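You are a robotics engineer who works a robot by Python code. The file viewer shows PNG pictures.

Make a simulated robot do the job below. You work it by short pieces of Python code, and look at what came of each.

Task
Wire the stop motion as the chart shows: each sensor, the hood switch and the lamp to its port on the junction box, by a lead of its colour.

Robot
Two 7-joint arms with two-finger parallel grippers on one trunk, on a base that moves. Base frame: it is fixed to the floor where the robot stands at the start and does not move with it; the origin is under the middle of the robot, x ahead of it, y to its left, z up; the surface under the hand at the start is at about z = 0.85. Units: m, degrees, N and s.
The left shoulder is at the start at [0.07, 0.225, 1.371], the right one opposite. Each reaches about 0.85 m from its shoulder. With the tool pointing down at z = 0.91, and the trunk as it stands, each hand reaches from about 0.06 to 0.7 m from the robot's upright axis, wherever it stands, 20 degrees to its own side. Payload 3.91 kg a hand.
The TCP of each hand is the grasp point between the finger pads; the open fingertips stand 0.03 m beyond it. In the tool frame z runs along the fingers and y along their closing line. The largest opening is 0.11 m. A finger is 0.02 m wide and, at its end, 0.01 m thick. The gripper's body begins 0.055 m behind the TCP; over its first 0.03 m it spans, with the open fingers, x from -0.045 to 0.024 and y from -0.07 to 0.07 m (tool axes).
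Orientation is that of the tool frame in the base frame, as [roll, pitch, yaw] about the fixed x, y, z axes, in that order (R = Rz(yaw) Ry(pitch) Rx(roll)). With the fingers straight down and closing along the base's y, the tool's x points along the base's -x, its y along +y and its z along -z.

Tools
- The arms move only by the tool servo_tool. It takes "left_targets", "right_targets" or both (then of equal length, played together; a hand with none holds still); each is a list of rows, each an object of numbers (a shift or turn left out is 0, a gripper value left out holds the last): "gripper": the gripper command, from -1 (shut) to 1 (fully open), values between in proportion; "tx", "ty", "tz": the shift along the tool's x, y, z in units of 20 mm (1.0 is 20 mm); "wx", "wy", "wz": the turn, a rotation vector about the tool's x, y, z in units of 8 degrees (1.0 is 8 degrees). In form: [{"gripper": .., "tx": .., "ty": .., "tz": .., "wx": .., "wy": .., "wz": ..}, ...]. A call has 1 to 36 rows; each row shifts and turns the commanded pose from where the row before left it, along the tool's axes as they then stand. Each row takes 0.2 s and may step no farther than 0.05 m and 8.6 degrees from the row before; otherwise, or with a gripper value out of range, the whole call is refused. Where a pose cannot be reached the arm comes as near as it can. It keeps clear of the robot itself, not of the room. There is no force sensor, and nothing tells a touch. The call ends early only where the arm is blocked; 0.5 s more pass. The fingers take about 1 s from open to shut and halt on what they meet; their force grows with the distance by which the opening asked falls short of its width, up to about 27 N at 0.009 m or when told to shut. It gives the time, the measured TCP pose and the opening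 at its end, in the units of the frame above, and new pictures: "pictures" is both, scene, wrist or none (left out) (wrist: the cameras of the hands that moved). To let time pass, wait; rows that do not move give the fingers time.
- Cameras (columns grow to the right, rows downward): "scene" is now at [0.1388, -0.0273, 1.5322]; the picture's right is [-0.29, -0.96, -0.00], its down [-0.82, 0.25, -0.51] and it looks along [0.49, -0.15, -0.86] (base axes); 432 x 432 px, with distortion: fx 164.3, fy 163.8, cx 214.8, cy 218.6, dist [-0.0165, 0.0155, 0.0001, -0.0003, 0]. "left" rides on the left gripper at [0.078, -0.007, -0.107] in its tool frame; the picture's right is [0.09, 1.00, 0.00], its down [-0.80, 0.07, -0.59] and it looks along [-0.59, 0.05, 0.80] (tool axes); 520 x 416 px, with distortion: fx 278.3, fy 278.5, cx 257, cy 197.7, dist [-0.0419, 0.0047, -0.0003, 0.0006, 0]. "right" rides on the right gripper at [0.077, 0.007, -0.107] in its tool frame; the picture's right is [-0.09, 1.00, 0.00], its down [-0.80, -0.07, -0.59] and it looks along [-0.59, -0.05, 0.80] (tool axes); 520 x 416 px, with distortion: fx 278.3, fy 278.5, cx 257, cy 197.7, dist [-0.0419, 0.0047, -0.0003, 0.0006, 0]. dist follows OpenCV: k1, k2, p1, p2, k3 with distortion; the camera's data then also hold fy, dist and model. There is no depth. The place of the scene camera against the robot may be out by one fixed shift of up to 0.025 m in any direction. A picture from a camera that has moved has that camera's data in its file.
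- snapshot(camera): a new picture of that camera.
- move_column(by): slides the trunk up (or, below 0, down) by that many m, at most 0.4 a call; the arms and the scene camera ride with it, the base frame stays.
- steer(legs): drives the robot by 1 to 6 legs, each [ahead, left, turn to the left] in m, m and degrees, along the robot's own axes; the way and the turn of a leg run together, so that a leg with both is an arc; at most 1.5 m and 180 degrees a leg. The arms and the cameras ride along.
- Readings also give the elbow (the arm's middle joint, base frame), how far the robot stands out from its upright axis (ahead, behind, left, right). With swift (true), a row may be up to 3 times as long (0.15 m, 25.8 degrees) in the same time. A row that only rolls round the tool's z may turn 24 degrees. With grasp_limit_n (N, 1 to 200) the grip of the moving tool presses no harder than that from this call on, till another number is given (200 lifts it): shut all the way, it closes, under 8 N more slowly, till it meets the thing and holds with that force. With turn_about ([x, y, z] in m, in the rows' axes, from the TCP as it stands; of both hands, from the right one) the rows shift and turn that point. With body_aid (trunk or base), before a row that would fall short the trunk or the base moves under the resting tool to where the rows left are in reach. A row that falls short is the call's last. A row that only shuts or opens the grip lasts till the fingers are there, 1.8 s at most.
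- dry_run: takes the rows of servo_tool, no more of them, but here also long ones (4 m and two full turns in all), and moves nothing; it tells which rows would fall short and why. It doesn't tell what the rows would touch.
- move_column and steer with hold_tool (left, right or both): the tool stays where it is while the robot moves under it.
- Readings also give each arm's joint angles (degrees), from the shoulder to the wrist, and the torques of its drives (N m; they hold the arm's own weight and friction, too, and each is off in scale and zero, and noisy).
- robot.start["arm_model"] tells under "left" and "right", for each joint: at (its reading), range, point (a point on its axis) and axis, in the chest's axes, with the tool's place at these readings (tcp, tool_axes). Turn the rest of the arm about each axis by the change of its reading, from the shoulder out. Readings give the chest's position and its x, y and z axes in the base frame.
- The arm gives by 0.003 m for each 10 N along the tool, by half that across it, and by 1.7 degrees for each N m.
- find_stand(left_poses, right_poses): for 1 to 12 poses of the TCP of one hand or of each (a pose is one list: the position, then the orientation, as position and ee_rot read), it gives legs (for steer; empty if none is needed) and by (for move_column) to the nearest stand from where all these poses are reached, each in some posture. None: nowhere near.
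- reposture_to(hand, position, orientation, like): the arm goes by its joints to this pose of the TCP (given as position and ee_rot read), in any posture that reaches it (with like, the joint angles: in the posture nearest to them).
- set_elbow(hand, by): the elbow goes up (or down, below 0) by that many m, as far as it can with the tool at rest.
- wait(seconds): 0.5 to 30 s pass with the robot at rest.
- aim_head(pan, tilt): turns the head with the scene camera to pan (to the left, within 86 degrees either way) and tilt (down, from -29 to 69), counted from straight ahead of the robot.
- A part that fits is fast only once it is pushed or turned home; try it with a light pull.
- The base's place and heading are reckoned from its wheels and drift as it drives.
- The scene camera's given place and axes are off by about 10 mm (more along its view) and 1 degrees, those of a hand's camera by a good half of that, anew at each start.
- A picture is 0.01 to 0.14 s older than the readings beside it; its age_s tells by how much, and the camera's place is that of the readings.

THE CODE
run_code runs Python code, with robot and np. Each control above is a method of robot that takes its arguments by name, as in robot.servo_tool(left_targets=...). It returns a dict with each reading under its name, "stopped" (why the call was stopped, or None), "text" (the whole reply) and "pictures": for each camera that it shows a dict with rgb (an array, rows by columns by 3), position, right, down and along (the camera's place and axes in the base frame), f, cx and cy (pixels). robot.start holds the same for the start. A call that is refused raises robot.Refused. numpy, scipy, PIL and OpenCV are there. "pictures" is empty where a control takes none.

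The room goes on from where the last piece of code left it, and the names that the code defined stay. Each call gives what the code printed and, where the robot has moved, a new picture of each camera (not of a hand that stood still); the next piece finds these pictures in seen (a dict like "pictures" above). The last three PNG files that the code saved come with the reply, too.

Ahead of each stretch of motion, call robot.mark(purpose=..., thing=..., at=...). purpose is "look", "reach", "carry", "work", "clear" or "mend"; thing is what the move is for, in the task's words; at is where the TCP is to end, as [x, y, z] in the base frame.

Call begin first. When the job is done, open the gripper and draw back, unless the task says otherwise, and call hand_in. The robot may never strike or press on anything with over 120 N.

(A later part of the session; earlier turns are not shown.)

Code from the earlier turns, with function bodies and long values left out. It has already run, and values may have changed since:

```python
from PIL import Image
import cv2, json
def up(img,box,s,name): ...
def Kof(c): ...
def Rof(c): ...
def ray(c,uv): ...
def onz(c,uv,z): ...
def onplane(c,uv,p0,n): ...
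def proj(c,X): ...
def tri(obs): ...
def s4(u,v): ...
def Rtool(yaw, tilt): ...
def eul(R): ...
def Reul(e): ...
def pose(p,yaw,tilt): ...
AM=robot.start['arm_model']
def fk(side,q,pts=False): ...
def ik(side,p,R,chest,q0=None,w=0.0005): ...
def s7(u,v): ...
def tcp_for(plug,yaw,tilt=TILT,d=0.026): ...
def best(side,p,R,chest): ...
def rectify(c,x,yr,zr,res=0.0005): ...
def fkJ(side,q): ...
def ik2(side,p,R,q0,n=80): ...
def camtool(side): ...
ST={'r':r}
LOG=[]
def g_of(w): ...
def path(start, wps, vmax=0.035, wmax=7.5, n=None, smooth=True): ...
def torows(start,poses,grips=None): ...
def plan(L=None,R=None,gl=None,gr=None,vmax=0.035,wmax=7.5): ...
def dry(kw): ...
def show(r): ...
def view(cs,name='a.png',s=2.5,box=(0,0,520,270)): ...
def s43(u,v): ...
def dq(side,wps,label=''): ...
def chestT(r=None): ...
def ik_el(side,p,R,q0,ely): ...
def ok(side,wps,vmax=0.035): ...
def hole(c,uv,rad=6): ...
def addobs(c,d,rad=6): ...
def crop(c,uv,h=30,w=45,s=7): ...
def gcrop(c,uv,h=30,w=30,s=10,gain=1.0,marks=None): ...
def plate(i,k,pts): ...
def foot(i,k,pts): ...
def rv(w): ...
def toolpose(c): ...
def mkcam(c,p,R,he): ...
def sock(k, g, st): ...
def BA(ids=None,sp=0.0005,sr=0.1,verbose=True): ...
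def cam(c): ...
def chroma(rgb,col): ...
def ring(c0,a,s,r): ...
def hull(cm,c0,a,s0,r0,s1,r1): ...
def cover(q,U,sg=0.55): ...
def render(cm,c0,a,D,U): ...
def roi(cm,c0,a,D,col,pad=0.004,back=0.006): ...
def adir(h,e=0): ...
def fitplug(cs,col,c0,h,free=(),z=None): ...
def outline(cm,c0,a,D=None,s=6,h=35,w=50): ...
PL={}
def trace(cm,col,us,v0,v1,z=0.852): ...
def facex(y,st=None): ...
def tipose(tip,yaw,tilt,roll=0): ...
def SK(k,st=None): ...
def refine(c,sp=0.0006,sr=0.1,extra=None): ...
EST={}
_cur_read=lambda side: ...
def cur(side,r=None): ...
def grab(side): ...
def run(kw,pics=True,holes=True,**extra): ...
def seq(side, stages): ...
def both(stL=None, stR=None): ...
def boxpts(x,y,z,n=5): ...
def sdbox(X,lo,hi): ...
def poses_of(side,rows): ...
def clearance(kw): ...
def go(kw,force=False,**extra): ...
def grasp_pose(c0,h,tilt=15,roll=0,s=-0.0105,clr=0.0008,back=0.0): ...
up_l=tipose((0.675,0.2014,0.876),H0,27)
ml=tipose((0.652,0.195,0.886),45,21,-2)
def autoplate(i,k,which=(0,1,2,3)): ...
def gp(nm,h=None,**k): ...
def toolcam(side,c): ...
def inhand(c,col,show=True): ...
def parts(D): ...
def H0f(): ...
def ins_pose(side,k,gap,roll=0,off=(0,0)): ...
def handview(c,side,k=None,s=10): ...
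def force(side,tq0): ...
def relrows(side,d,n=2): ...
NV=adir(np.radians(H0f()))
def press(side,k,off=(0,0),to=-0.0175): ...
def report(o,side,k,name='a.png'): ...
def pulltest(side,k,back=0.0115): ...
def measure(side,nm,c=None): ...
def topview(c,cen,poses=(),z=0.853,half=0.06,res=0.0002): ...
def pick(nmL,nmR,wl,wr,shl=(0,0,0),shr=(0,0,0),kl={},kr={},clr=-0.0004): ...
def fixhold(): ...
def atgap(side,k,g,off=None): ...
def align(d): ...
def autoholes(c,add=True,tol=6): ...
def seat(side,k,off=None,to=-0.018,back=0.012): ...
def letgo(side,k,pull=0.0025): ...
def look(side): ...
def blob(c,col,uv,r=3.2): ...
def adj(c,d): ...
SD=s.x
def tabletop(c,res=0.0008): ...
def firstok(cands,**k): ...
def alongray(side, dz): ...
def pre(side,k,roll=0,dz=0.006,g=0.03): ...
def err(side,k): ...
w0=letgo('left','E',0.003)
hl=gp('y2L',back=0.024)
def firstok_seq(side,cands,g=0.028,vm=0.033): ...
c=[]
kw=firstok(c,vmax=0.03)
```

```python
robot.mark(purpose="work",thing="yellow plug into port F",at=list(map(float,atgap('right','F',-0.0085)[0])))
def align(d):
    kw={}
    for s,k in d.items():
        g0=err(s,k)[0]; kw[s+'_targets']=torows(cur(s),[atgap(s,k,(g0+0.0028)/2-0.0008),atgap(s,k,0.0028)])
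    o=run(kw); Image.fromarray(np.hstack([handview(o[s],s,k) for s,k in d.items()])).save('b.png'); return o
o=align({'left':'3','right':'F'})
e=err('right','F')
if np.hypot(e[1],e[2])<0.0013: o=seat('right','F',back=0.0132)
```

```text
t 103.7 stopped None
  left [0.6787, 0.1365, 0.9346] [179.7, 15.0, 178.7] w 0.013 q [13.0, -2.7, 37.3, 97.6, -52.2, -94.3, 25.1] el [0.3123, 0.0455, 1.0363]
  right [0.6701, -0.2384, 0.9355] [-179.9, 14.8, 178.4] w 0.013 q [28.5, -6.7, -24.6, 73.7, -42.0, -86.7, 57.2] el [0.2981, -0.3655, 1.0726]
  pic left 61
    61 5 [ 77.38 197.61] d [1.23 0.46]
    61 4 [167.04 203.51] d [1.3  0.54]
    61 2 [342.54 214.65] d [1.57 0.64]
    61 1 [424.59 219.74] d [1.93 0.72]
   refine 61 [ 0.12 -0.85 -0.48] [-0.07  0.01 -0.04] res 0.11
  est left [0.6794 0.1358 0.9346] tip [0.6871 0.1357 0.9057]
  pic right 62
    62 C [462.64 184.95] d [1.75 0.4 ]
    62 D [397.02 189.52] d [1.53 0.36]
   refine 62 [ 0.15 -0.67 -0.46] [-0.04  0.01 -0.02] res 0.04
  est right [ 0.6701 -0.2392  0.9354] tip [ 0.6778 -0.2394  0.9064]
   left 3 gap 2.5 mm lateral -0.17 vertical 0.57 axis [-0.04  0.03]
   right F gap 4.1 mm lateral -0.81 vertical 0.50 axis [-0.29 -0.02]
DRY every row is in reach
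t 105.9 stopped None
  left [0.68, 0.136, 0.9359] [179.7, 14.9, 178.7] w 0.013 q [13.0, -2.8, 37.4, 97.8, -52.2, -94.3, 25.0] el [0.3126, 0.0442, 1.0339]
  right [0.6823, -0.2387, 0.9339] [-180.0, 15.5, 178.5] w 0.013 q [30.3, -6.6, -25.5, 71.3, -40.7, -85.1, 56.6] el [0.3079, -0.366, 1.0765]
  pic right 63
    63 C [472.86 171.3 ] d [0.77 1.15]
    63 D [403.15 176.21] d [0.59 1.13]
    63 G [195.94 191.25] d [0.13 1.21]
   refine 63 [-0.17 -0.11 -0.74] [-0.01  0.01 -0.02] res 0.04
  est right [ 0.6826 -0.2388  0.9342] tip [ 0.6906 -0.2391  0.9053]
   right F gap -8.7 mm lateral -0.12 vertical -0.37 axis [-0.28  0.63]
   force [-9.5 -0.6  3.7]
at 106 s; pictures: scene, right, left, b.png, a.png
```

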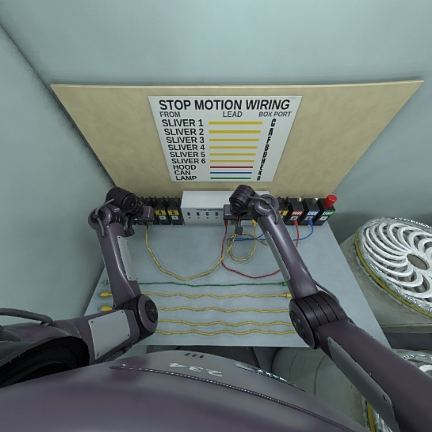

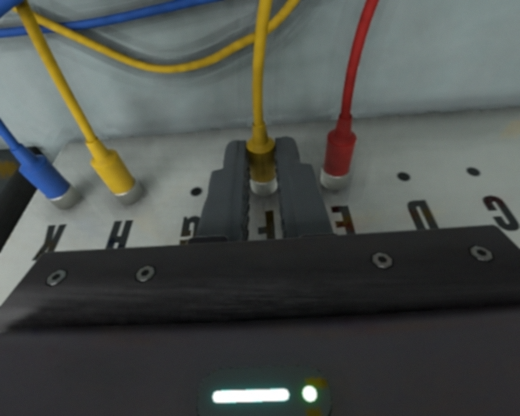

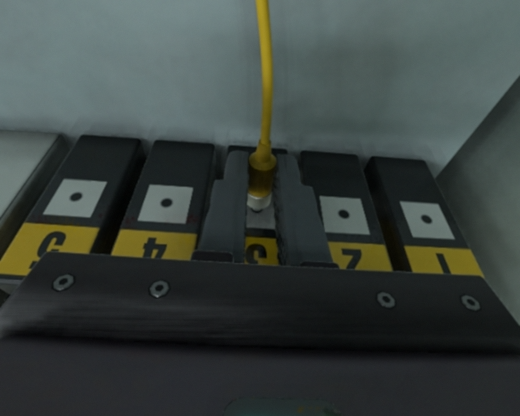

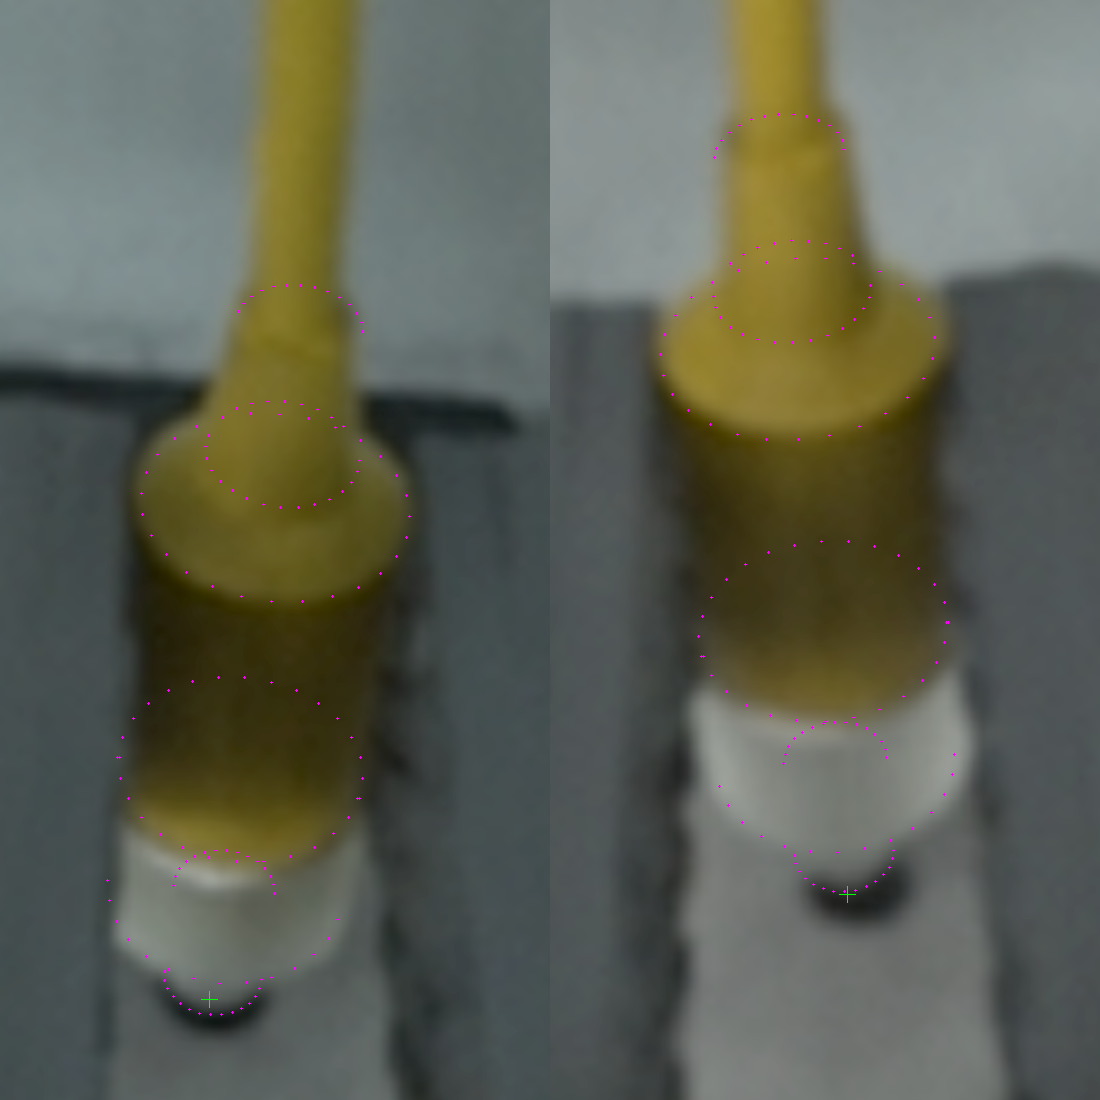

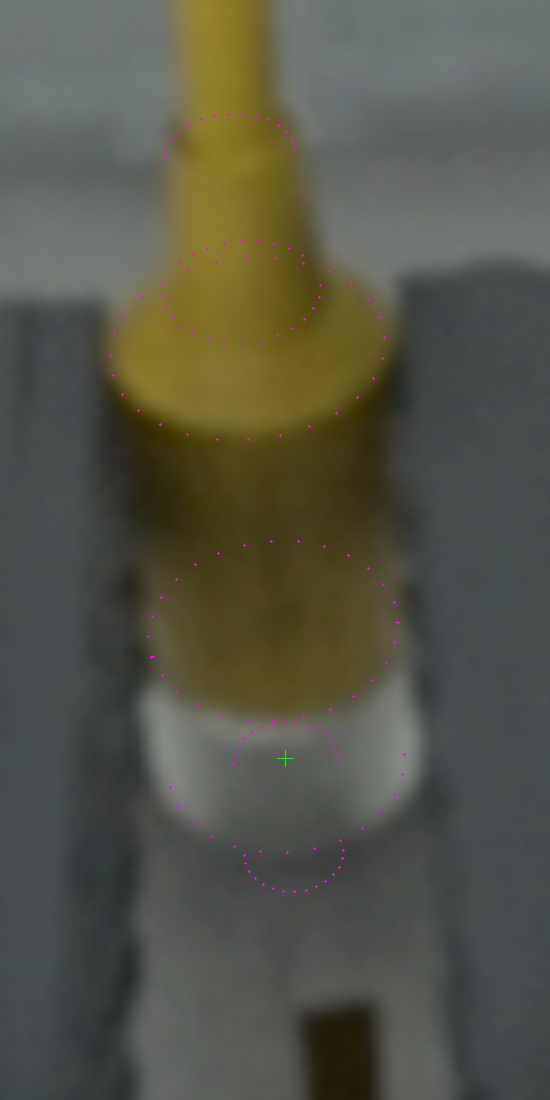

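```python
w0=letgo('right','F',0.003)
hr=gp('gR',back=0.024)
kw=firstok_seq('right',[[w0,tipose((x,-0.34,z),h,15),tipose((0.46,-0.405,0.915),-82,15),hr] for x,z,h in((0.57,0.96,-40),(0.59,0.955,-40),(0.57,0.955,-20),(0.57,0.95,-60))],g=0.027)
robot.mark(purpose="clear",thing="yellow plug in port F",at=list(map(float,hr[0])))
if kw:
    o=go(kw)
    c=look('left');Image.fromarray(handview(c,'left','3')).save('b.png')
    e=err('left','3')
    if np.hypot(e[1],e[2])<0.0013:
        robot.mark(purpose="work",thing="yellow plug into sliver sensor 3",at=list(map(float,atgap('left','3',-0.0085)[0])))
        o=seat('left','3',back=0.013)
        Sn=adj(robot.snapshot(camera='scene')['pictures']['scene'],SD);Image.fromarray(tabletop(Sn)).save('c.png')
```

```text
cand 0
  clear right {('body', 'box'): (np.float64(0.0193), 0), ('body', 'fork'): (np.float64(0.0146), 0)}
  hands 0.258
DRY every row is in reach
t 109.9 stopped None
  left [0.6797, 0.1354, 0.936] [179.7, 15.0, 178.7] w 0.0129 q [13.1, -2.5, 37.1, 97.4, -52.1, -94.3, 25.2] el [0.3131, 0.0454, 1.0382]
  right [0.4398, -0.4008, 0.9078] [-179.4, 15.4, 88.8] w 0.0271 q [-8.8, 13.8, -18.2, 116.3, -17.1, -107.1, 115.8] el [0.0987, -0.436, 1.0302]
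  pic right 64
  est right [ 0.4396 -0.4012  0.9084] tip [ 0.439  -0.4092  0.8795]
    65 5 [ 78.76 197.54] d [-0.88  0.57]
    65 4 [168.28 203.41] d [-0.83  0.61]
    65 2 [343.39 214.45] d [-0.47  0.63]
    65 1 [425.19 219.48] d [-0.04  0.67]
   refine 65 [ 0.05  0.39 -0.53] [-0.03  0.01 -0.02] res 0.1
   left 3 gap 2.7 mm lateral -0.88 vertical 0.88 axis [-0.02 -0.01]
DRY every row is in reach
t 112.2 stopped None
  left [0.6885, 0.1374, 0.9342] [179.7, 15.2, 178.9] w 0.0129 q [13.8, -1.0, 35.9, 95.6, -50.9, -93.3, 25.5] el [0.3197, 0.0553, 1.0365]
  right [0.4415, -0.4009, 0.9058] [-179.4, 15.4, 88.9] w 0.0271 q [-8.8, 13.8, -18.2, 116.3, -17.2, -107.1, 115.7] el [0.0961, -0.4352, 1.0338]
  pic left 66
    66 5 [ 68.59 186.73] d [ 2.36 -0.88]
    66 4 [163.13 193.05] d [ 2.49 -0.99]
    66 2 [347.81 205.22] d [ 2.78 -1.23]
    66 1 [433.47 210.86] d [ 3.03 -1.27]
   refine 66 [ 0.76 -1.46  0.32] [ 0.01 -0.01 -0.11] res 0.09
  est left [0.69   0.1358 0.9339] tip [0.6979 0.1358 0.905 ]
   left 3 gap -8.1 mm lateral 0.17 vertical -0.00 axis [0.08 0.27]
   force [-6.5 -1.6  1.3]
at 112 s; pictures: scene, right, left, b.png, a.png, c.png
```

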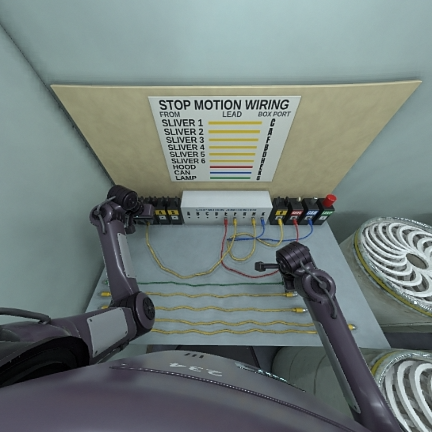

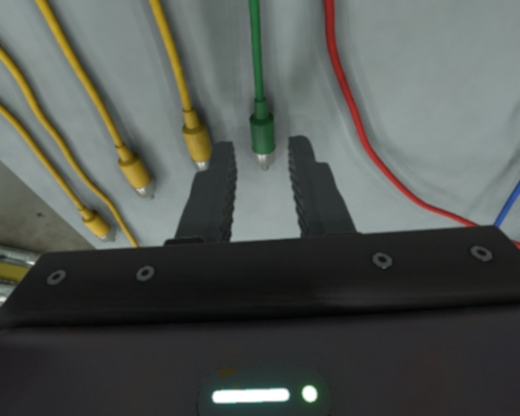

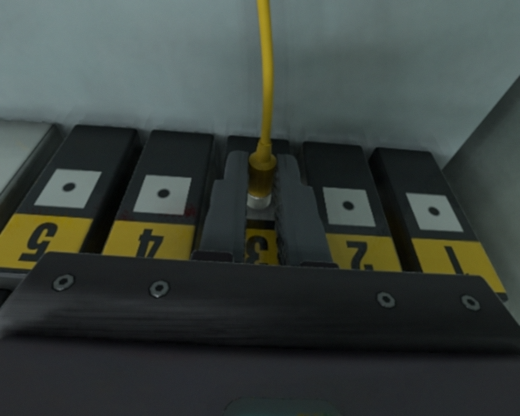

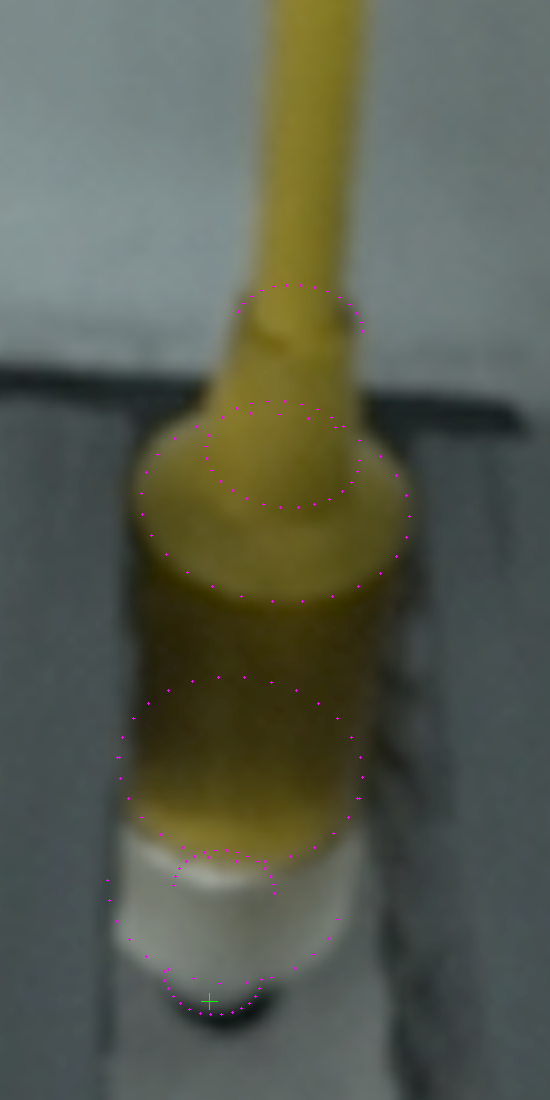

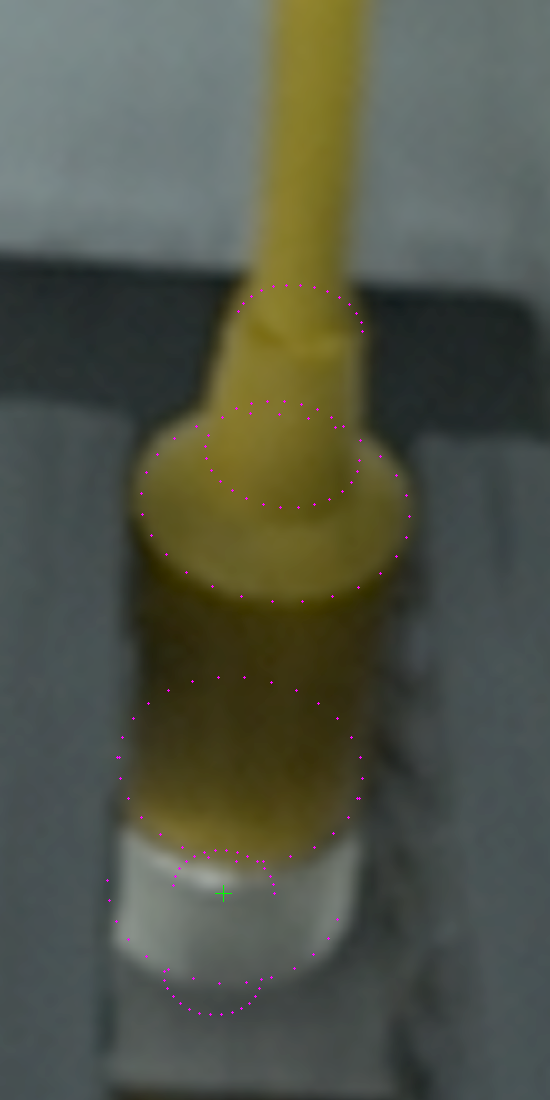

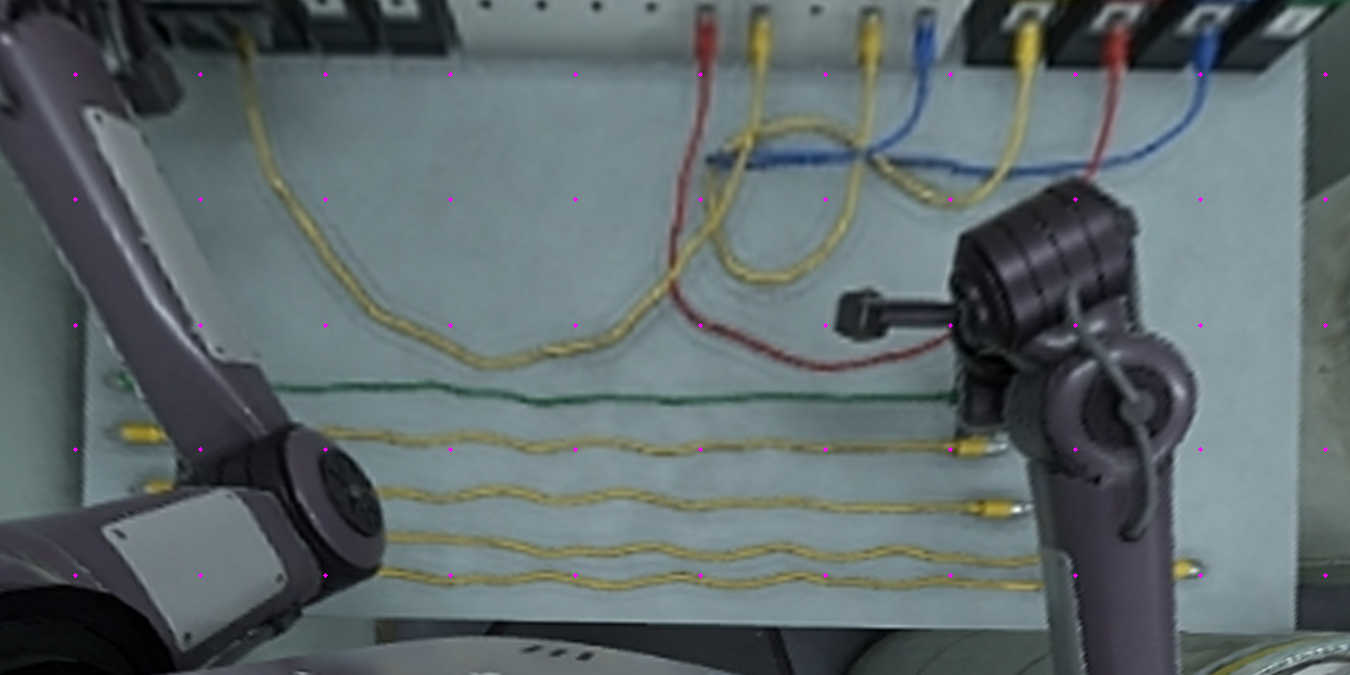

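```python
w0=letgo('left','3',0.003)
hl=gp('gL',back=0.024)
kw=firstok_seq('left',[[w0,tipose((x,y,z),h,15),hl] for x,y,z,h in((0.56,0.195,0.93,50),(0.58,0.2,0.925,70),(0.6,0.19,0.925,60),(0.56,0.2,0.92,30))],g=0.027)
robot.mark(purpose="reach",thing="plugs of the green lead",at=list(map(float,gp('gL')[0])))
def hovercheck(o,nl,nr,wl=0.027,wr=0.027):
    a=measure('left',nl,o.get('left'));b=measure('right',nr,o.get('right'))
    Image.fromarray(np.hstack([topview(a,PL[nl][0],[(gp(nl),wl)]),topview(b,PL[nr][0],[(gp(nr),wr)])])).save('b.png')
if kw:
    o=go(kw);hovercheck(o,'gL','gR')
```

```text
0 left hand would fall short: row 4, 5, 6, 7, 8, 9, 10, 11, 12, 13, 14 (row 4: the arm would meet the robot's body; short by 0.018 m and 7.0 degrees; an
1 left hand would fall short: row 4, 5, 6, 7, 8, 9, 10, 11, 12 (row 4: the arm would meet the robot's body; short by 0.013 m and 7.0 degrees; another po
2 left hand would fall short: row 4, 5, 6, 7, 8, 9, 10, 11 (row 4: the arm would meet the robot's body; short by 0.012 m and 7.0 degrees; another postur
3 left hand would fall short: row 4, 5, 6, 7, 8, 9, 10, 11, 12, 13, 14, 15, 16 (row 4: the arm would meet the robot's body; short by 0.032 m and 7.0 deg
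at 112 s; pictures: scene
```

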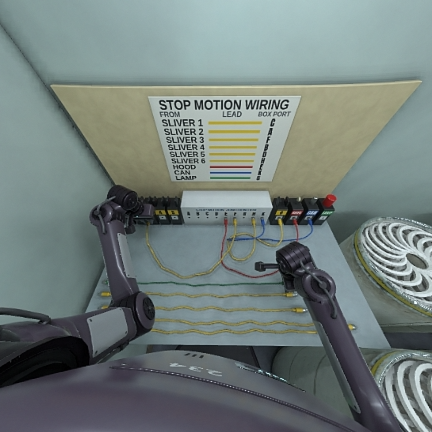

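```python
p,R=cur('left')
w1=(p-R[:,2]*0.02+[0,0,0.0],R)
for mids in [[(0.645,0.135,0.925,45),(0.6,0.17,0.915,85)],[(0.645,0.135,0.925,70),(0.55,0.2,0.91,88)],[(0.64,0.11,0.925,45),(0.58,0.15,0.915,88)],[(0.65,0.15,0.925,30),(0.62,0.2,0.915,80)],[(0.65,0.135,0.93,25),(0.63,0.15,0.92,70),(0.55,0.21,0.9,89)]]:
  for tl_ in (15,8,24):
    W=[w1]+[tipose(m[:3],m[3],tl_) for m in mids]+[hl]
    print(mids,tl_,ok('left',W,0.033)[:140])
for ely in (0.2,0.23,0.26,0.29,0.32,0.35,0.38):
    q,e,el,ew=ik_el('left',p,R,ST['r']['left_joint angles'],ely);print('  ',ely,np.round(q),round(e,3),el,ew)
```

```text
[(0.645, 0.135, 0.925, 45), (0.6, 0.17, 0.915, 85)] 15 left hand would fall short: row 3, 4, 5, 6, 7, 8, 9, 10, 11, 12, 13 (row 3: the arm would meet the robot's body; short by 0.006 m and 7.0 de
[(0.645, 0.135, 0.925, 45), (0.6, 0.17, 0.915, 85)] 8 left hand would fall short: row 3, 4, 5, 6, 7, 8, 9, 10, 11, 12, 13 (row 3: the arm would meet the robot's body; short by 0.006 m and 7.0 de
[(0.645, 0.135, 0.925, 45), (0.6, 0.17, 0.915, 85)] 24 every row is in reach
[(0.645, 0.135, 0.925, 70), (0.55, 0.2, 0.91, 88)] 15 left hand would fall short: row 3, 4, 5, 6, 7, 8, 9, 10, 11 (row 3: the arm would meet the robot's body; short by 0.004 m and 7.0 degrees; a
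[(0.645, 0.135, 0.925, 70), (0.55, 0.2, 0.91, 88)] 8 left hand would fall short: row 3, 4, 5, 6, 7, 8, 9, 10, 11 (row 3: the arm would meet the robot's body; short by 0.004 m and 7.0 degrees; a
[(0.645, 0.135, 0.925, 70), (0.55, 0.2, 0.91, 88)] 24 left hand would fall short: row 3, 4, 5, 6, 7, 8, 9, 10, 11 (row 3: the arm would meet the robot's body; short by 0.002 m and 4.0 degrees; a
[(0.64, 0.11, 0.925, 45), (0.58, 0.15, 0.915, 88)] 15 left hand would fall short: row 3, 4, 5, 6, 7, 8, 9, 10, 11, 12, 13 (row 3: the arm would meet the robot's body; short by 0.008 m and 7.0 de
[(0.64, 0.11, 0.925, 45), (0.58, 0.15, 0.915, 88)] 8 left hand would fall short: row 2, 3, 4, 5, 6, 7, 8, 9, 10, 11, 12, 13 (row 2: the arm would meet the robot's body; short by 0.003 m and 3.0
[(0.64, 0.11, 0.925, 45), (0.58, 0.15, 0.915, 88)] 24 left hand would fall short: row 3, 4 (row 3: the arm would meet the robot's body; short by 0.004 m and 4.0 degrees; another posture of the a
[(0.65, 0.15, 0.925, 30), (0.62, 0.2, 0.915, 80)] 15 left hand would fall short: row 3, 4, 5, 6, 7, 8, 9, 10, 11, 12 (row 3: the arm would meet the robot's body; short by 0.009 m and 7.0 degree
[(0.65, 0.15, 0.925, 30), (0.62, 0.2, 0.915, 80)] 8 left hand would fall short: row 2, 3, 4, 5, 6, 7, 8, 9, 10, 11, 12 (row 2: the arm would meet the robot's body; short by 0.004 m and 3.0 deg
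[(0.65, 0.15, 0.925, 30), (0.62, 0.2, 0.915, 80)] 24 every row is in reach
[(0.65, 0.135, 0.93, 25), (0.63, 0.15, 0.92, 70), (0.55, 0.21, 0.9, 89)] 15 left hand would fall short: row 3, 4, 5, 6, 7, 8, 9, 10, 11 (row 3: the arm would meet the robot's body; short by 0.01 m and 7.0 degrees; an
[(0.65, 0.135, 0.93, 25), (0.63, 0.15, 0.92, 70), (0.55, 0.21, 0.9, 89)] 8 left hand would fall short: row 2, 3, 4, 5, 6, 7, 8, 9, 10, 11 (row 2: the arm would meet the robot's body; short by 0.005 m and 3.0 degrees
[(0.65, 0.135, 0.93, 25), (0.63, 0.15, 0.92, 70), (0.55, 0.21, 0.9, 89)] 24 every row is in reach
   0.2 [ 11.  -1.  31.  98. -30. -93.  10.] 0.012 [ 0.1391  0.2315 -0.2916] [0.3043 0.0561 1.033 ]
   0.23 [ 11.  -1.  31.  98. -32. -93.  11.] 0.001 [ 0.1399  0.2317 -0.2914] [0.3052 0.0561 1.0332]
   0.26 [ 21.   0.  42.  88. -84. -96.  53.] 0.014 [ 0.1867  0.2415 -0.2751] [0.353  0.0558 1.0493]
   0.29 [ 20.   1.  41.  88. -84. -96.  53.] 0.036 [ 0.1863  0.2421 -0.2753] [0.3528 0.0565 1.0492]
   0.32 [ 20.   1.  41.  88. -84. -96.  53.] 0.059 [ 0.1859  0.2428 -0.2754] [0.3526 0.0573 1.049 ]
   0.35 [ 20.   1.  41.  88. -84. -95.  53.] 0.082 [ 0.1855  0.2435 -0.2755] [0.3523 0.0581 1.0489]
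   0.38 [ 20.   1.  41.  88. -84. -95.  54.] 0.105 [ 0.1851  0.2442 -0.2757] [0.352  0.0588 1.0488]
at 112 s; pictures: scene
```

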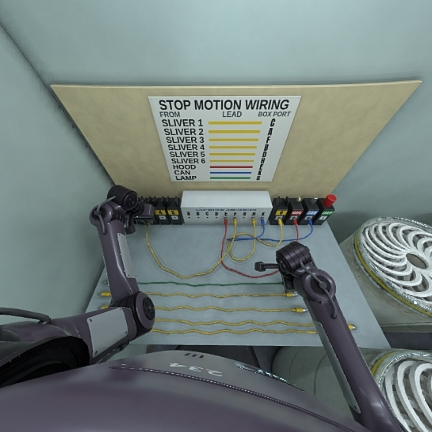

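```python
w1=(p-R[:,2]*0.026,R)
kw=firstok_seq('left',[[w1]+[tipose(m[:3],m[3],tl_) for m in mids]+[hl] for tl_ in(24,27,30) for mids in([(0.645,0.14,0.93,45),(0.59,0.18,0.918,85)],[(0.65,0.15,0.93,30),(0.61,0.2,0.918,80)])],g=0.027)
if kw:
    o=go(kw);hovercheck(o,'gL','gR')
```

```text
0 left hand would fall short: row 4, 5, 6, 7, 8, 9, 10, 11, 12, 13, 14 (row 4: the arm would meet the robot's body; short by 0.003 m and 4.0 degrees; an
cand 1
  clear left {('body', 'fork'): (np.float64(0.0152), 0)}
  hands 0.31
DRY every row is in reach
t 117.7 stopped stopped in row 16 (left hand): the arm was blocked; the commanded pose is now the measured one
  left [0.5862, 0.1896, 0.9405] [-180.0, 22.2, -98.7] w 0.0272 q [-5.0, 40.8, -14.6, 108.2, 61.2, -109.6, 51.9] el [0.2714, 0.2505, 1.0963]
  right [0.4395, -0.4039, 0.907] [-179.2, 15.2, 88.9] w 0.0271 q [-8.9, 13.8, -18.2, 116.4, -17.2, -107.1, 115.8] el [0.0951, -0.4319, 1.0334]
time_s: 117.7
left_position: [0.5862, 0.1896, 0.9405]
left_ee_rot: [-180.0, 22.2, -98.7]
left_gripper_width: 0.0272
left_joint angles: [-5.0, 40.8, -14.6, 108.2, 61.2, -109.6, 51.9]
left_joint torques: [5.35, 12.52, 7.03, 5.45, 0.29, 0.29, -0.02]
left_elbow: [0.2714, 0.2505, 1.0963]
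right_position: [0.4395, -0.4039, 0.907]
right_ee_rot: [-179.2, 15.2, 88.9]
right_gripper_width: 0.0271
right_joint angles: [-8.9, 13.8, -18.2, 116.4, -17.2, -107.1, 115.8]
right_joint torques: [4.21, -1.0, 0.84, 10.94, 0.17, -0.14, -0.04]
right_elbow: [0.0951, -0.4319, 1.0334]
left joints allow a turn about the tool's z of: [40.0, -130.0]
trunk travel left (down, up): [-0.821, 0.119]
robot x, y, heading: [0.1151, -0.1402, -12.3]
stands out: [0.45, 0.265, 0.493, 0.358]
chest position: [0.1193, -0.145, 1.3252]
chest axes: [[0.9775, -0.2109, -0.0038], [0.2109, 0.9775, 0.0021], [0.0032, -0.0029, 1.0]]
head pan, tilt: [10.0, 51.9]
stopped in row 16 (left hand): the arm was blocked; the commanded pose is now the measured one
  pic left 67
  est left [0.5864 0.1893 0.9409] tip [0.5881 0.2005 0.9132]
gL [0.4565 0.256  0.857 ] 89.1 rms 0.1 moved [ 3.  -2.3 -0. ] -0.5
gR [ 0.4412 -0.4211  0.857 ] -91.6 rms 0.108 moved [-0.4  0.9  0. ] -0.2
at 118 s; pictures: scene, right, left, a.png, b.png
```

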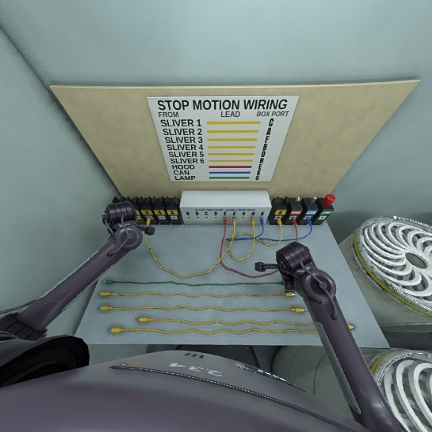

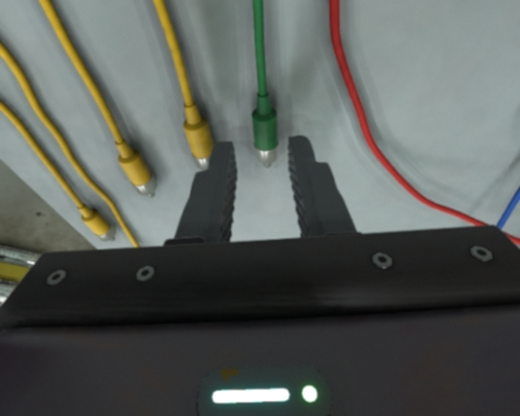

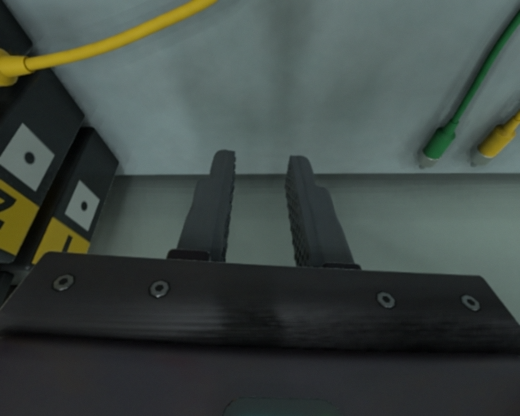

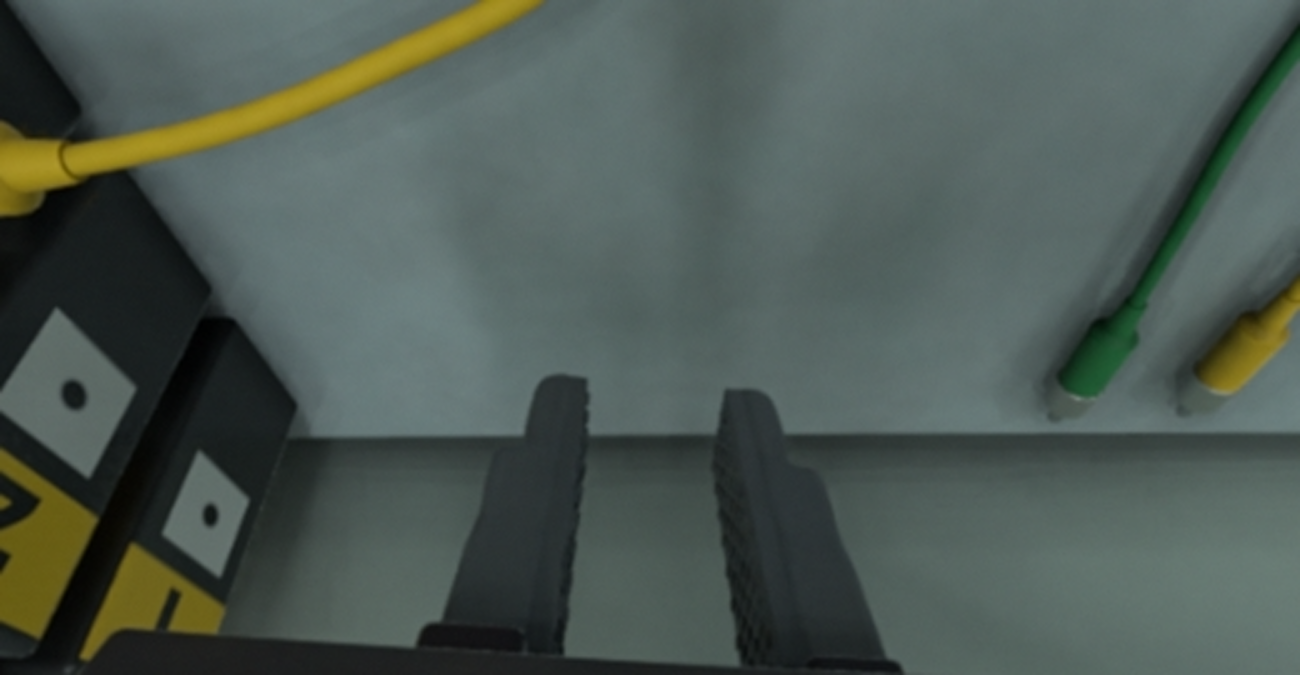

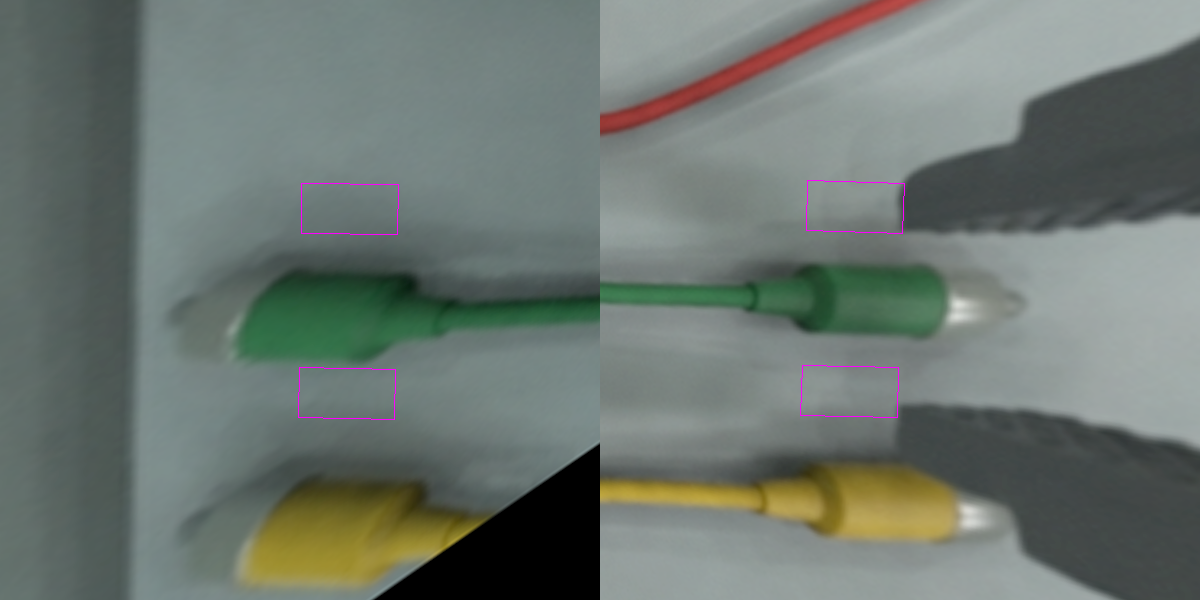

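```python
p,R=cur('left')
for ely in (0.24,0.27,0.3,0.33,0.36,0.39,0.42):
    q,e,el,ew=ik_el('left',p,R,ST['r']['left_joint angles'],ely);print('  ',ely,np.round(q),round(e,3),el,ew)
print(fkJ('left',ST['r']['left_joint angles'])[3])
hl=gp('gL',back=0.024)
for ely in (0.24,0.27,0.3,0.33,0.36,0.39):
    q,e,el,ew=ik_el('left',hl[0],hl[1],[-20,20,5,110,0,-100,90],ely);print('  hover',ely,np.round(q),round(e,3),el,ew)
up(seen['scene']['rgb'],(0,180,216,400),5,'a.png')
```

```text
0.24 [   4.    0.   34.  106.  -70. -112.  126.] 0.0 [ 0.1071  0.24   -0.2975] [0.2736 0.0679 1.0278]
   0.27 [  -2.    7.   27.  109.  -51. -108.  116.] 0.0 [ 0.0763  0.27   -0.2973] [0.2498 0.1037 1.0282]
   0.3 [  -7.   13.   20.  111.  -29. -105.  103.] 0.0 [ 0.0521  0.3    -0.2911] [0.2326 0.1381 1.0345]
   0.33 [ -10.   20.   12.  112.   -5. -104.   89.] 0.0 [ 0.0391  0.3304 -0.2808] [0.2263 0.1705 1.045 ]
   0.36 [ -10.   26.    4.  112.   18. -104.   76.] 0.0 [ 0.0389  0.3601 -0.2679] [0.2324 0.1996 1.0579]
   0.39 [  -8.   34.   -5.  110.   41. -106.   63.] 0.0 [ 0.0506  0.3906 -0.2514] [0.2503 0.2269 1.0744]
   0.42 [  -4.   41.  -16.  107.   62. -110.   51.] 0.0 [ 0.0717  0.4198 -0.2303] [0.2772 0.2509 1.0955]
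[[ 0.0665  0.1566  0.0002]
 [ 0.0665  0.2266  0.0001]
 [ 0.0608  0.2853 -0.0678]
 [ 0.0663  0.4186 -0.2313]
 [ 0.334   0.3199 -0.2466]
 [ 0.3874  0.3542 -0.2065]
 [ 0.3864  0.3748 -0.2575]]
  hover 0.24 [-29.   1.  29. 124.   2. -95.  74.] 0.0 [-0.0653  0.24   -0.2698] [0.1053 0.1042 1.0561]
  hover 0.27 [-32.   7.  22. 124.  24. -95.  61.] 0.0 [-0.0726  0.2701 -0.2629] [0.1045 0.1351 1.0631]
  hover 0.3 [-32.  13.  16. 123.  43. -97.  50.] 0.0 [-0.0707  0.3    -0.2572] [0.1126 0.1639 1.0689]
  hover 0.33 [-32.  19.  11. 121.  60. -99.  42.] 0.0 [-0.0636  0.33   -0.2505] [0.1259 0.1917 1.0757]
  hover 0.36 [ -31.   26.    6.  120.   73. -102.   35.] 0.0 [-0.0534  0.36   -0.2412] [0.1423 0.2188 1.0849]
  hover 0.39 [ -30.   32.    2.  118.   84. -105.   31.] 0.003 [-0.0424  0.3863 -0.2302] [0.1586 0.2423 1.096 ]
at 118 s; pictures: a.png
```

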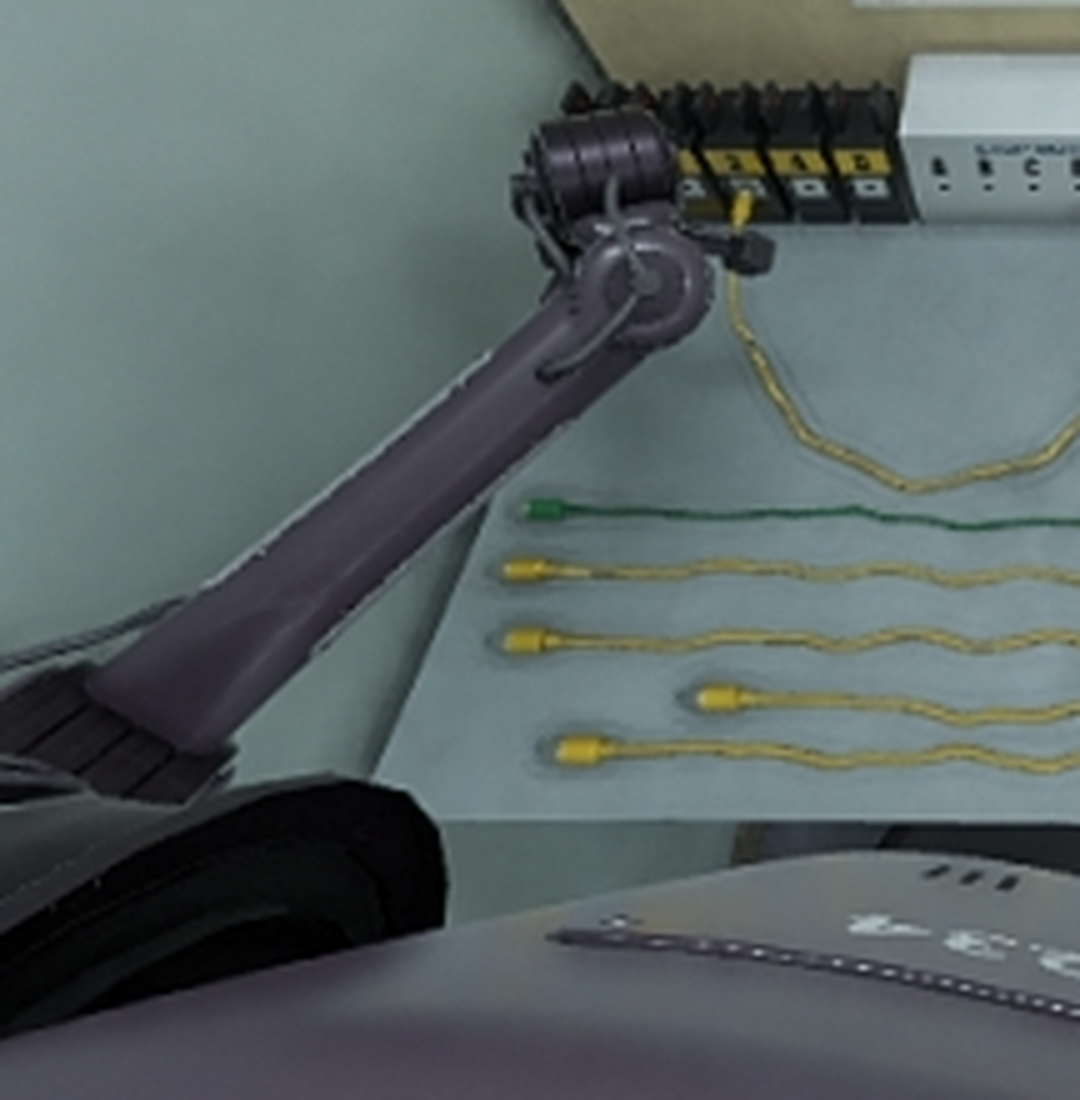

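```python
robot.mark(purpose="mend",thing="left elbow away from the wall",at=list(map(float,p)))
r=robot.set_elbow(hand='left',by=-0.056);ST['r']=r;show(r);print(r['stands out'],r['chest position'],r['left_joint torques']);EST.pop('left',None)
def simq(side,q0,rows,lam=1e-4,kl=0.0,sub=4,W=None):
    cp,cR=chestT(); q=np.array(q0,float); rg=np.array(AM[side]['range']); p,R=fk(side,q); out=[]
    Wi=np.eye(7) if W is None else np.diag(W)
    for w in rows:
        t=np.array([w.get('tx',0),w.get('ty',0),w.get('tz',0)])*0.02; om=np.radians(8)*np.array([w.get('wx',0),w.get('wy',0),w.get('wz',0)])
        for j in range(1,sub+1):
            pt_=p+R@t*j/sub;Rt=R@rv(om*j/sub)
            for it in range(4):
                a,B,J,pt=fkJ(side,q); e=np.r_[pt_-a,cv2.Rodrigues(Rt@B.T)[0][:,0]]
                free=np.ones(7)
                for _ in range(3):
                    Wf=Wi*free; Jp=Wf@J.T@np.linalg.inv(J@Wf@J.T+lam*np.eye(6)); dq=np.degrees(Jp@e)
                    hit=((q+dq<rg[:,0])|(q+dq>rg[:,1]))&(free>0)
                    if not hit.any(): break
                    free[hit]=0
                q=np.clip(q+dq,rg[:,0],rg[:,1])
        p,R=pt_,Rt; out.append((q.copy(),cR@fkJ(side,q)[3][3]+cp))
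    return out
o_=simq('left',[13.8,-1.0,35.9,95.6,-50.9,-93.3,25.5],kw['left_targets'])
for i,(q,e) in enumerate(o_): print(i+1,np.round(q),e)
```

```text
t 119.5 stopped None
  left [0.586, 0.1927, 0.9401] [180.0, 22.3, -99.0] w 0.0272 q [-9.6, 17.3, 14.8, 112.3, -12.6, -103.8, 93.5] el [0.2247, 0.1634, 1.039]
  right [0.4403, -0.4007, 0.9073] [-179.4, 15.4, 89.0] w 0.0271 q [-8.7, 13.7, -18.2, 116.2, -17.2, -107.1, 115.7] el [0.0976, -0.4369, 1.0321]
[0.449, 0.265, 0.446, 0.355] [0.1182, -0.1404, 1.3257] [6.33, 6.13, 3.76, 7.93, 0.43, -0.12, 0.0]
1 [ 14.  -1.  36.  96. -51. -93.  25.] [0.3177 0.0545 1.0379]
2 [ 15.  -4.  38.  99. -52. -97.  23.] [0.3223 0.0393 1.0404]
3 [ 13.  -4.  37. 103. -50. -97.  28.] [0.3085 0.041  1.0362]
4 [  8.  -2.  33. 106. -47. -94.  36.] [0.287  0.0562 1.0303]
5 [  3.   1.  29. 109. -44. -92.  45.] [0.2663 0.0761 1.027 ]
6 [ -2.   5.  24. 112. -40. -90.  54.] [0.2476 0.0999 1.0271]
7 [ -5.   9.  21. 113. -35. -90.  62.] [0.2368 0.1217 1.0299]
8 [ -6.  12.  19. 113. -32. -92.  69.] [0.2355 0.1349 1.0326]
9 [ -6.  14.  17. 113. -28. -94.  75.] [0.2358 0.1454 1.0352]
10 [ -6.  16.  15. 112. -25. -97.  80.] [0.2373 0.1535 1.0376]
11 [ -6.  17.  14. 111. -22. -99.  86.] [0.2397 0.1596 1.0395]
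12 [  -6.   18.   13.  110.  -20. -101.   91.] [0.2426 0.164  1.0411]
13 [  -5.   19.   13.  109.  -17. -104.   95.] [0.2458 0.1671 1.0423]
14 [  -9.   17.   15.  112.  -16. -104.   96.] [0.2269 0.1636 1.0407]
15 [ -14.   14.   20.  116.  -15. -103.   94.] [0.1963 0.1539 1.0397]
16 [ -19.   10.   24.  119.  -15. -101.   92.] [0.1669 0.1402 1.041 ]
17 [-23.   5.  28. 122. -14. -99.  89.] [0.14   0.1218 1.0442]
18 [-26.  -1.  33. 124. -14. -96.  86.] [0.1173 0.0983 1.0489]
19 [-27.  -3.  35. 125. -14. -95.  84.] [0.109  0.0859 1.0513]
at 120 s; pictures: scene
```

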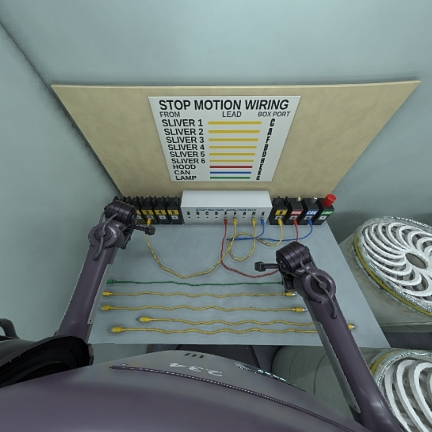

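```python
def stpose(i): return toolpose(LOG[i])
def mkrows(i,W,vm=0.03): 
    st=stpose(i); return torows(st,path(st,W,vm))
def up35(i,d=0.035): p,R=stpose(i); return (p-R[:,2]*d,R)
def vian(j,d): p,R=stpose(j); return (p-NV*0.019+[0,0,d],R)
T=[('left',57,[tipose((0.565,0.07,0.89),82,15),tipose((0.6,0.115,0.915),35,15),vian(59,0.002),stpose(59)],59),
('left',54,[up35(54),tipose((0.61,-0.06,0.94),45,15),stpose(55)],55),
('left',44,[tipose((0.625,0.172,0.895),80,15),tipose((0.62,0.0,0.955),35,15),tipose((0.632,-0.16,0.93),6,15),vian(46,0.006),stpose(46)],46),
('right',63,[up35(63),tipose((0.57,-0.34,0.96),-40,15),tipose((0.46,-0.405,0.915),-82,15),stpose(64)],64),
('left',2,[stpose(4)],4),('left',6,[stpose(7)],7),
('left',9,[up_l,ml,stpose(11)],11),
('left',41,[tipose((0.62,0.1,0.93),70,15),stpose(42)],42),
('left',13,[tipose((0.65,0.185,0.895),85,15,-2),tipose((0.615,0.04,0.955),35,15),stpose(15)],15),
('right',45,[tipose((0.50,-0.465,0.89),-92,15),tipose((0.6,-0.497,0.925),-18,15),vian(47,0.006),stpose(47)],47),
('right',3,[stpose(5)],5)]
for side,i,W,j in T:
    rows=mkrows(i,W); print(side,i,j,'real',np.round(LOG[j]['q']),'sim',np.round(simq(side,LOG[i]['q'],rows)[-1][0]))
```

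```text
left 57 59 real [ 12.  -4.  38.  99. -53. -95.  25.] sim [ 12.  -4.  39.  99. -54. -95.  25.]
left 54 55 real [  -6.    8.    3.  110.  -21. -108.  118.] sim [  -7.   10.    1.  111.  -16. -108.  115.]
left 44 46 real [ 22.  -1. -20.  84. -42. -93.  72.] sim [ 22.  -1. -20.  84. -42. -93.  73.]
right 63 64 real [  -9.   14.  -18.  116.  -17. -107.  116.] sim [ -10.   13.  -17.  117.  -19. -107.  117.]
left 2 4 real [ -7. -11.  27. 124.  -1. -88. -14.] sim [ -5. -13.  31. 124. -17. -88.  -4.]
left 6 7 real [ -2.  27.  24.  92. -59. -56.  53.] sim [ -2.  26.  24.  92. -59. -56.  53.]
left 9 11 real [  5.  14.  17.  94. -21. -99. 104.] sim [  6.  13.  19.  93. -26. -99. 107.]
left 41 42 real [  -0.   11.   18.  100.  -21. -102.  100.] sim [   0.   10.   20.  100.  -25. -102.  103.]
left 13 15 real [  11.   -7.  -12.  100.  -49. -103.   71.] sim [  11.   -6.  -13.  100.  -47. -103.   70.]
right 45 47 real [ 28.   4.  10.  73. -64. -85.  42.] sim [ 29.   5.  10.  72. -64. -84.  43.]
right 3 5 real [ 58.  48. -71.  98. -63. -34. 113.] sim [ 57.  47. -68.  98. -64. -35. 113.]
at 120 s; pictures: none, as the robot has not moved
```

```python
rowsB=kw['left_targets'];qB=[13.8,-1.0,35.9,95.6,-50.9,-93.3,25.5]
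def smin(side,q):
    J=fkJ(side,q)[2].copy();J[3:]*=0.2;return np.linalg.svd(J)[1][-1]
for lam,sub in((1e-3,1),(1e-4,1),(1e-6,1),(1e-6,2),(1e-8,4)):
    o_=simq('left',qB,rowsB,lam=lam,sub=sub);print(lam,sub,np.round([e[1] for q,e in o_],2),np.round(o_[13][0]))
print(np.round([smin('left',q) for q,e in o_],3))
for side,i,W,j in T[:4]:
    o_=simq(side,LOG[i]['q'],mkrows(i,W));print(i,np.round([smin(side,q) for q,e in o_],3))
```

```text
0.001 1 [0.05 0.04 0.04 0.06 0.08 0.1  0.12 0.13 0.15 0.15 0.16 0.16 0.17 0.16 0.15 0.14 0.12 0.1  0.09] [  -9.   17.   15.  112.  -16. -104.   96.]
0.0001 1 [0.05 0.04 0.04 0.06 0.08 0.1  0.12 0.13 0.15 0.15 0.16 0.16 0.17 0.16 0.15 0.14 0.12 0.1  0.09] [  -9.   17.   15.  112.  -16. -104.   96.]
1e-06 1 [0.05 0.04 0.04 0.06 0.08 0.1  0.12 0.13 0.15 0.15 0.16 0.16 0.17 0.16 0.15 0.14 0.12 0.1  0.09] [  -9.   17.   15.  112.  -16. -104.   96.]
1e-06 2 [0.05 0.04 0.04 0.06 0.08 0.1  0.12 0.13 0.15 0.15 0.16 0.16 0.17 0.16 0.15 0.14 0.12 0.1  0.09] [  -9.   17.   15.  112.  -16. -104.   96.]
1e-08 4 [0.05 0.04 0.04 0.06 0.08 0.1  0.12 0.13 0.15 0.15 0.16 0.16 0.17 0.16 0.15 0.14 0.12 0.1  0.09] [  -9.   17.   15.  112.  -16. -104.   96.]
[0.069 0.07  0.068 0.064 0.061 0.06  0.061 0.065 0.069 0.074 0.079 0.084 0.09  0.088 0.082 0.076 0.069 0.063 0.06 ]
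57 [0.089 0.088 0.085 0.081 0.077 0.074 0.07  0.067 0.065 0.064 0.063 0.062 0.062 0.063 0.065]
54 [0.087 0.089 0.09  0.091 0.092 0.093 0.094 0.095 0.094 0.094 0.093 0.093 0.093 0.093 0.093]
44 [0.093 0.094 0.091 0.089 0.087 0.086 0.086 0.086 0.086 0.085 0.085 0.085 0.085 0.085 0.084 0.085 0.086]
63 [0.09  0.091 0.091 0.091 0.092 0.092 0.093 0.092 0.091 0.09  0.089 0.088 0.086 0.085 0.084]
at 120 s; pictures: none, as the robot has not moved
```

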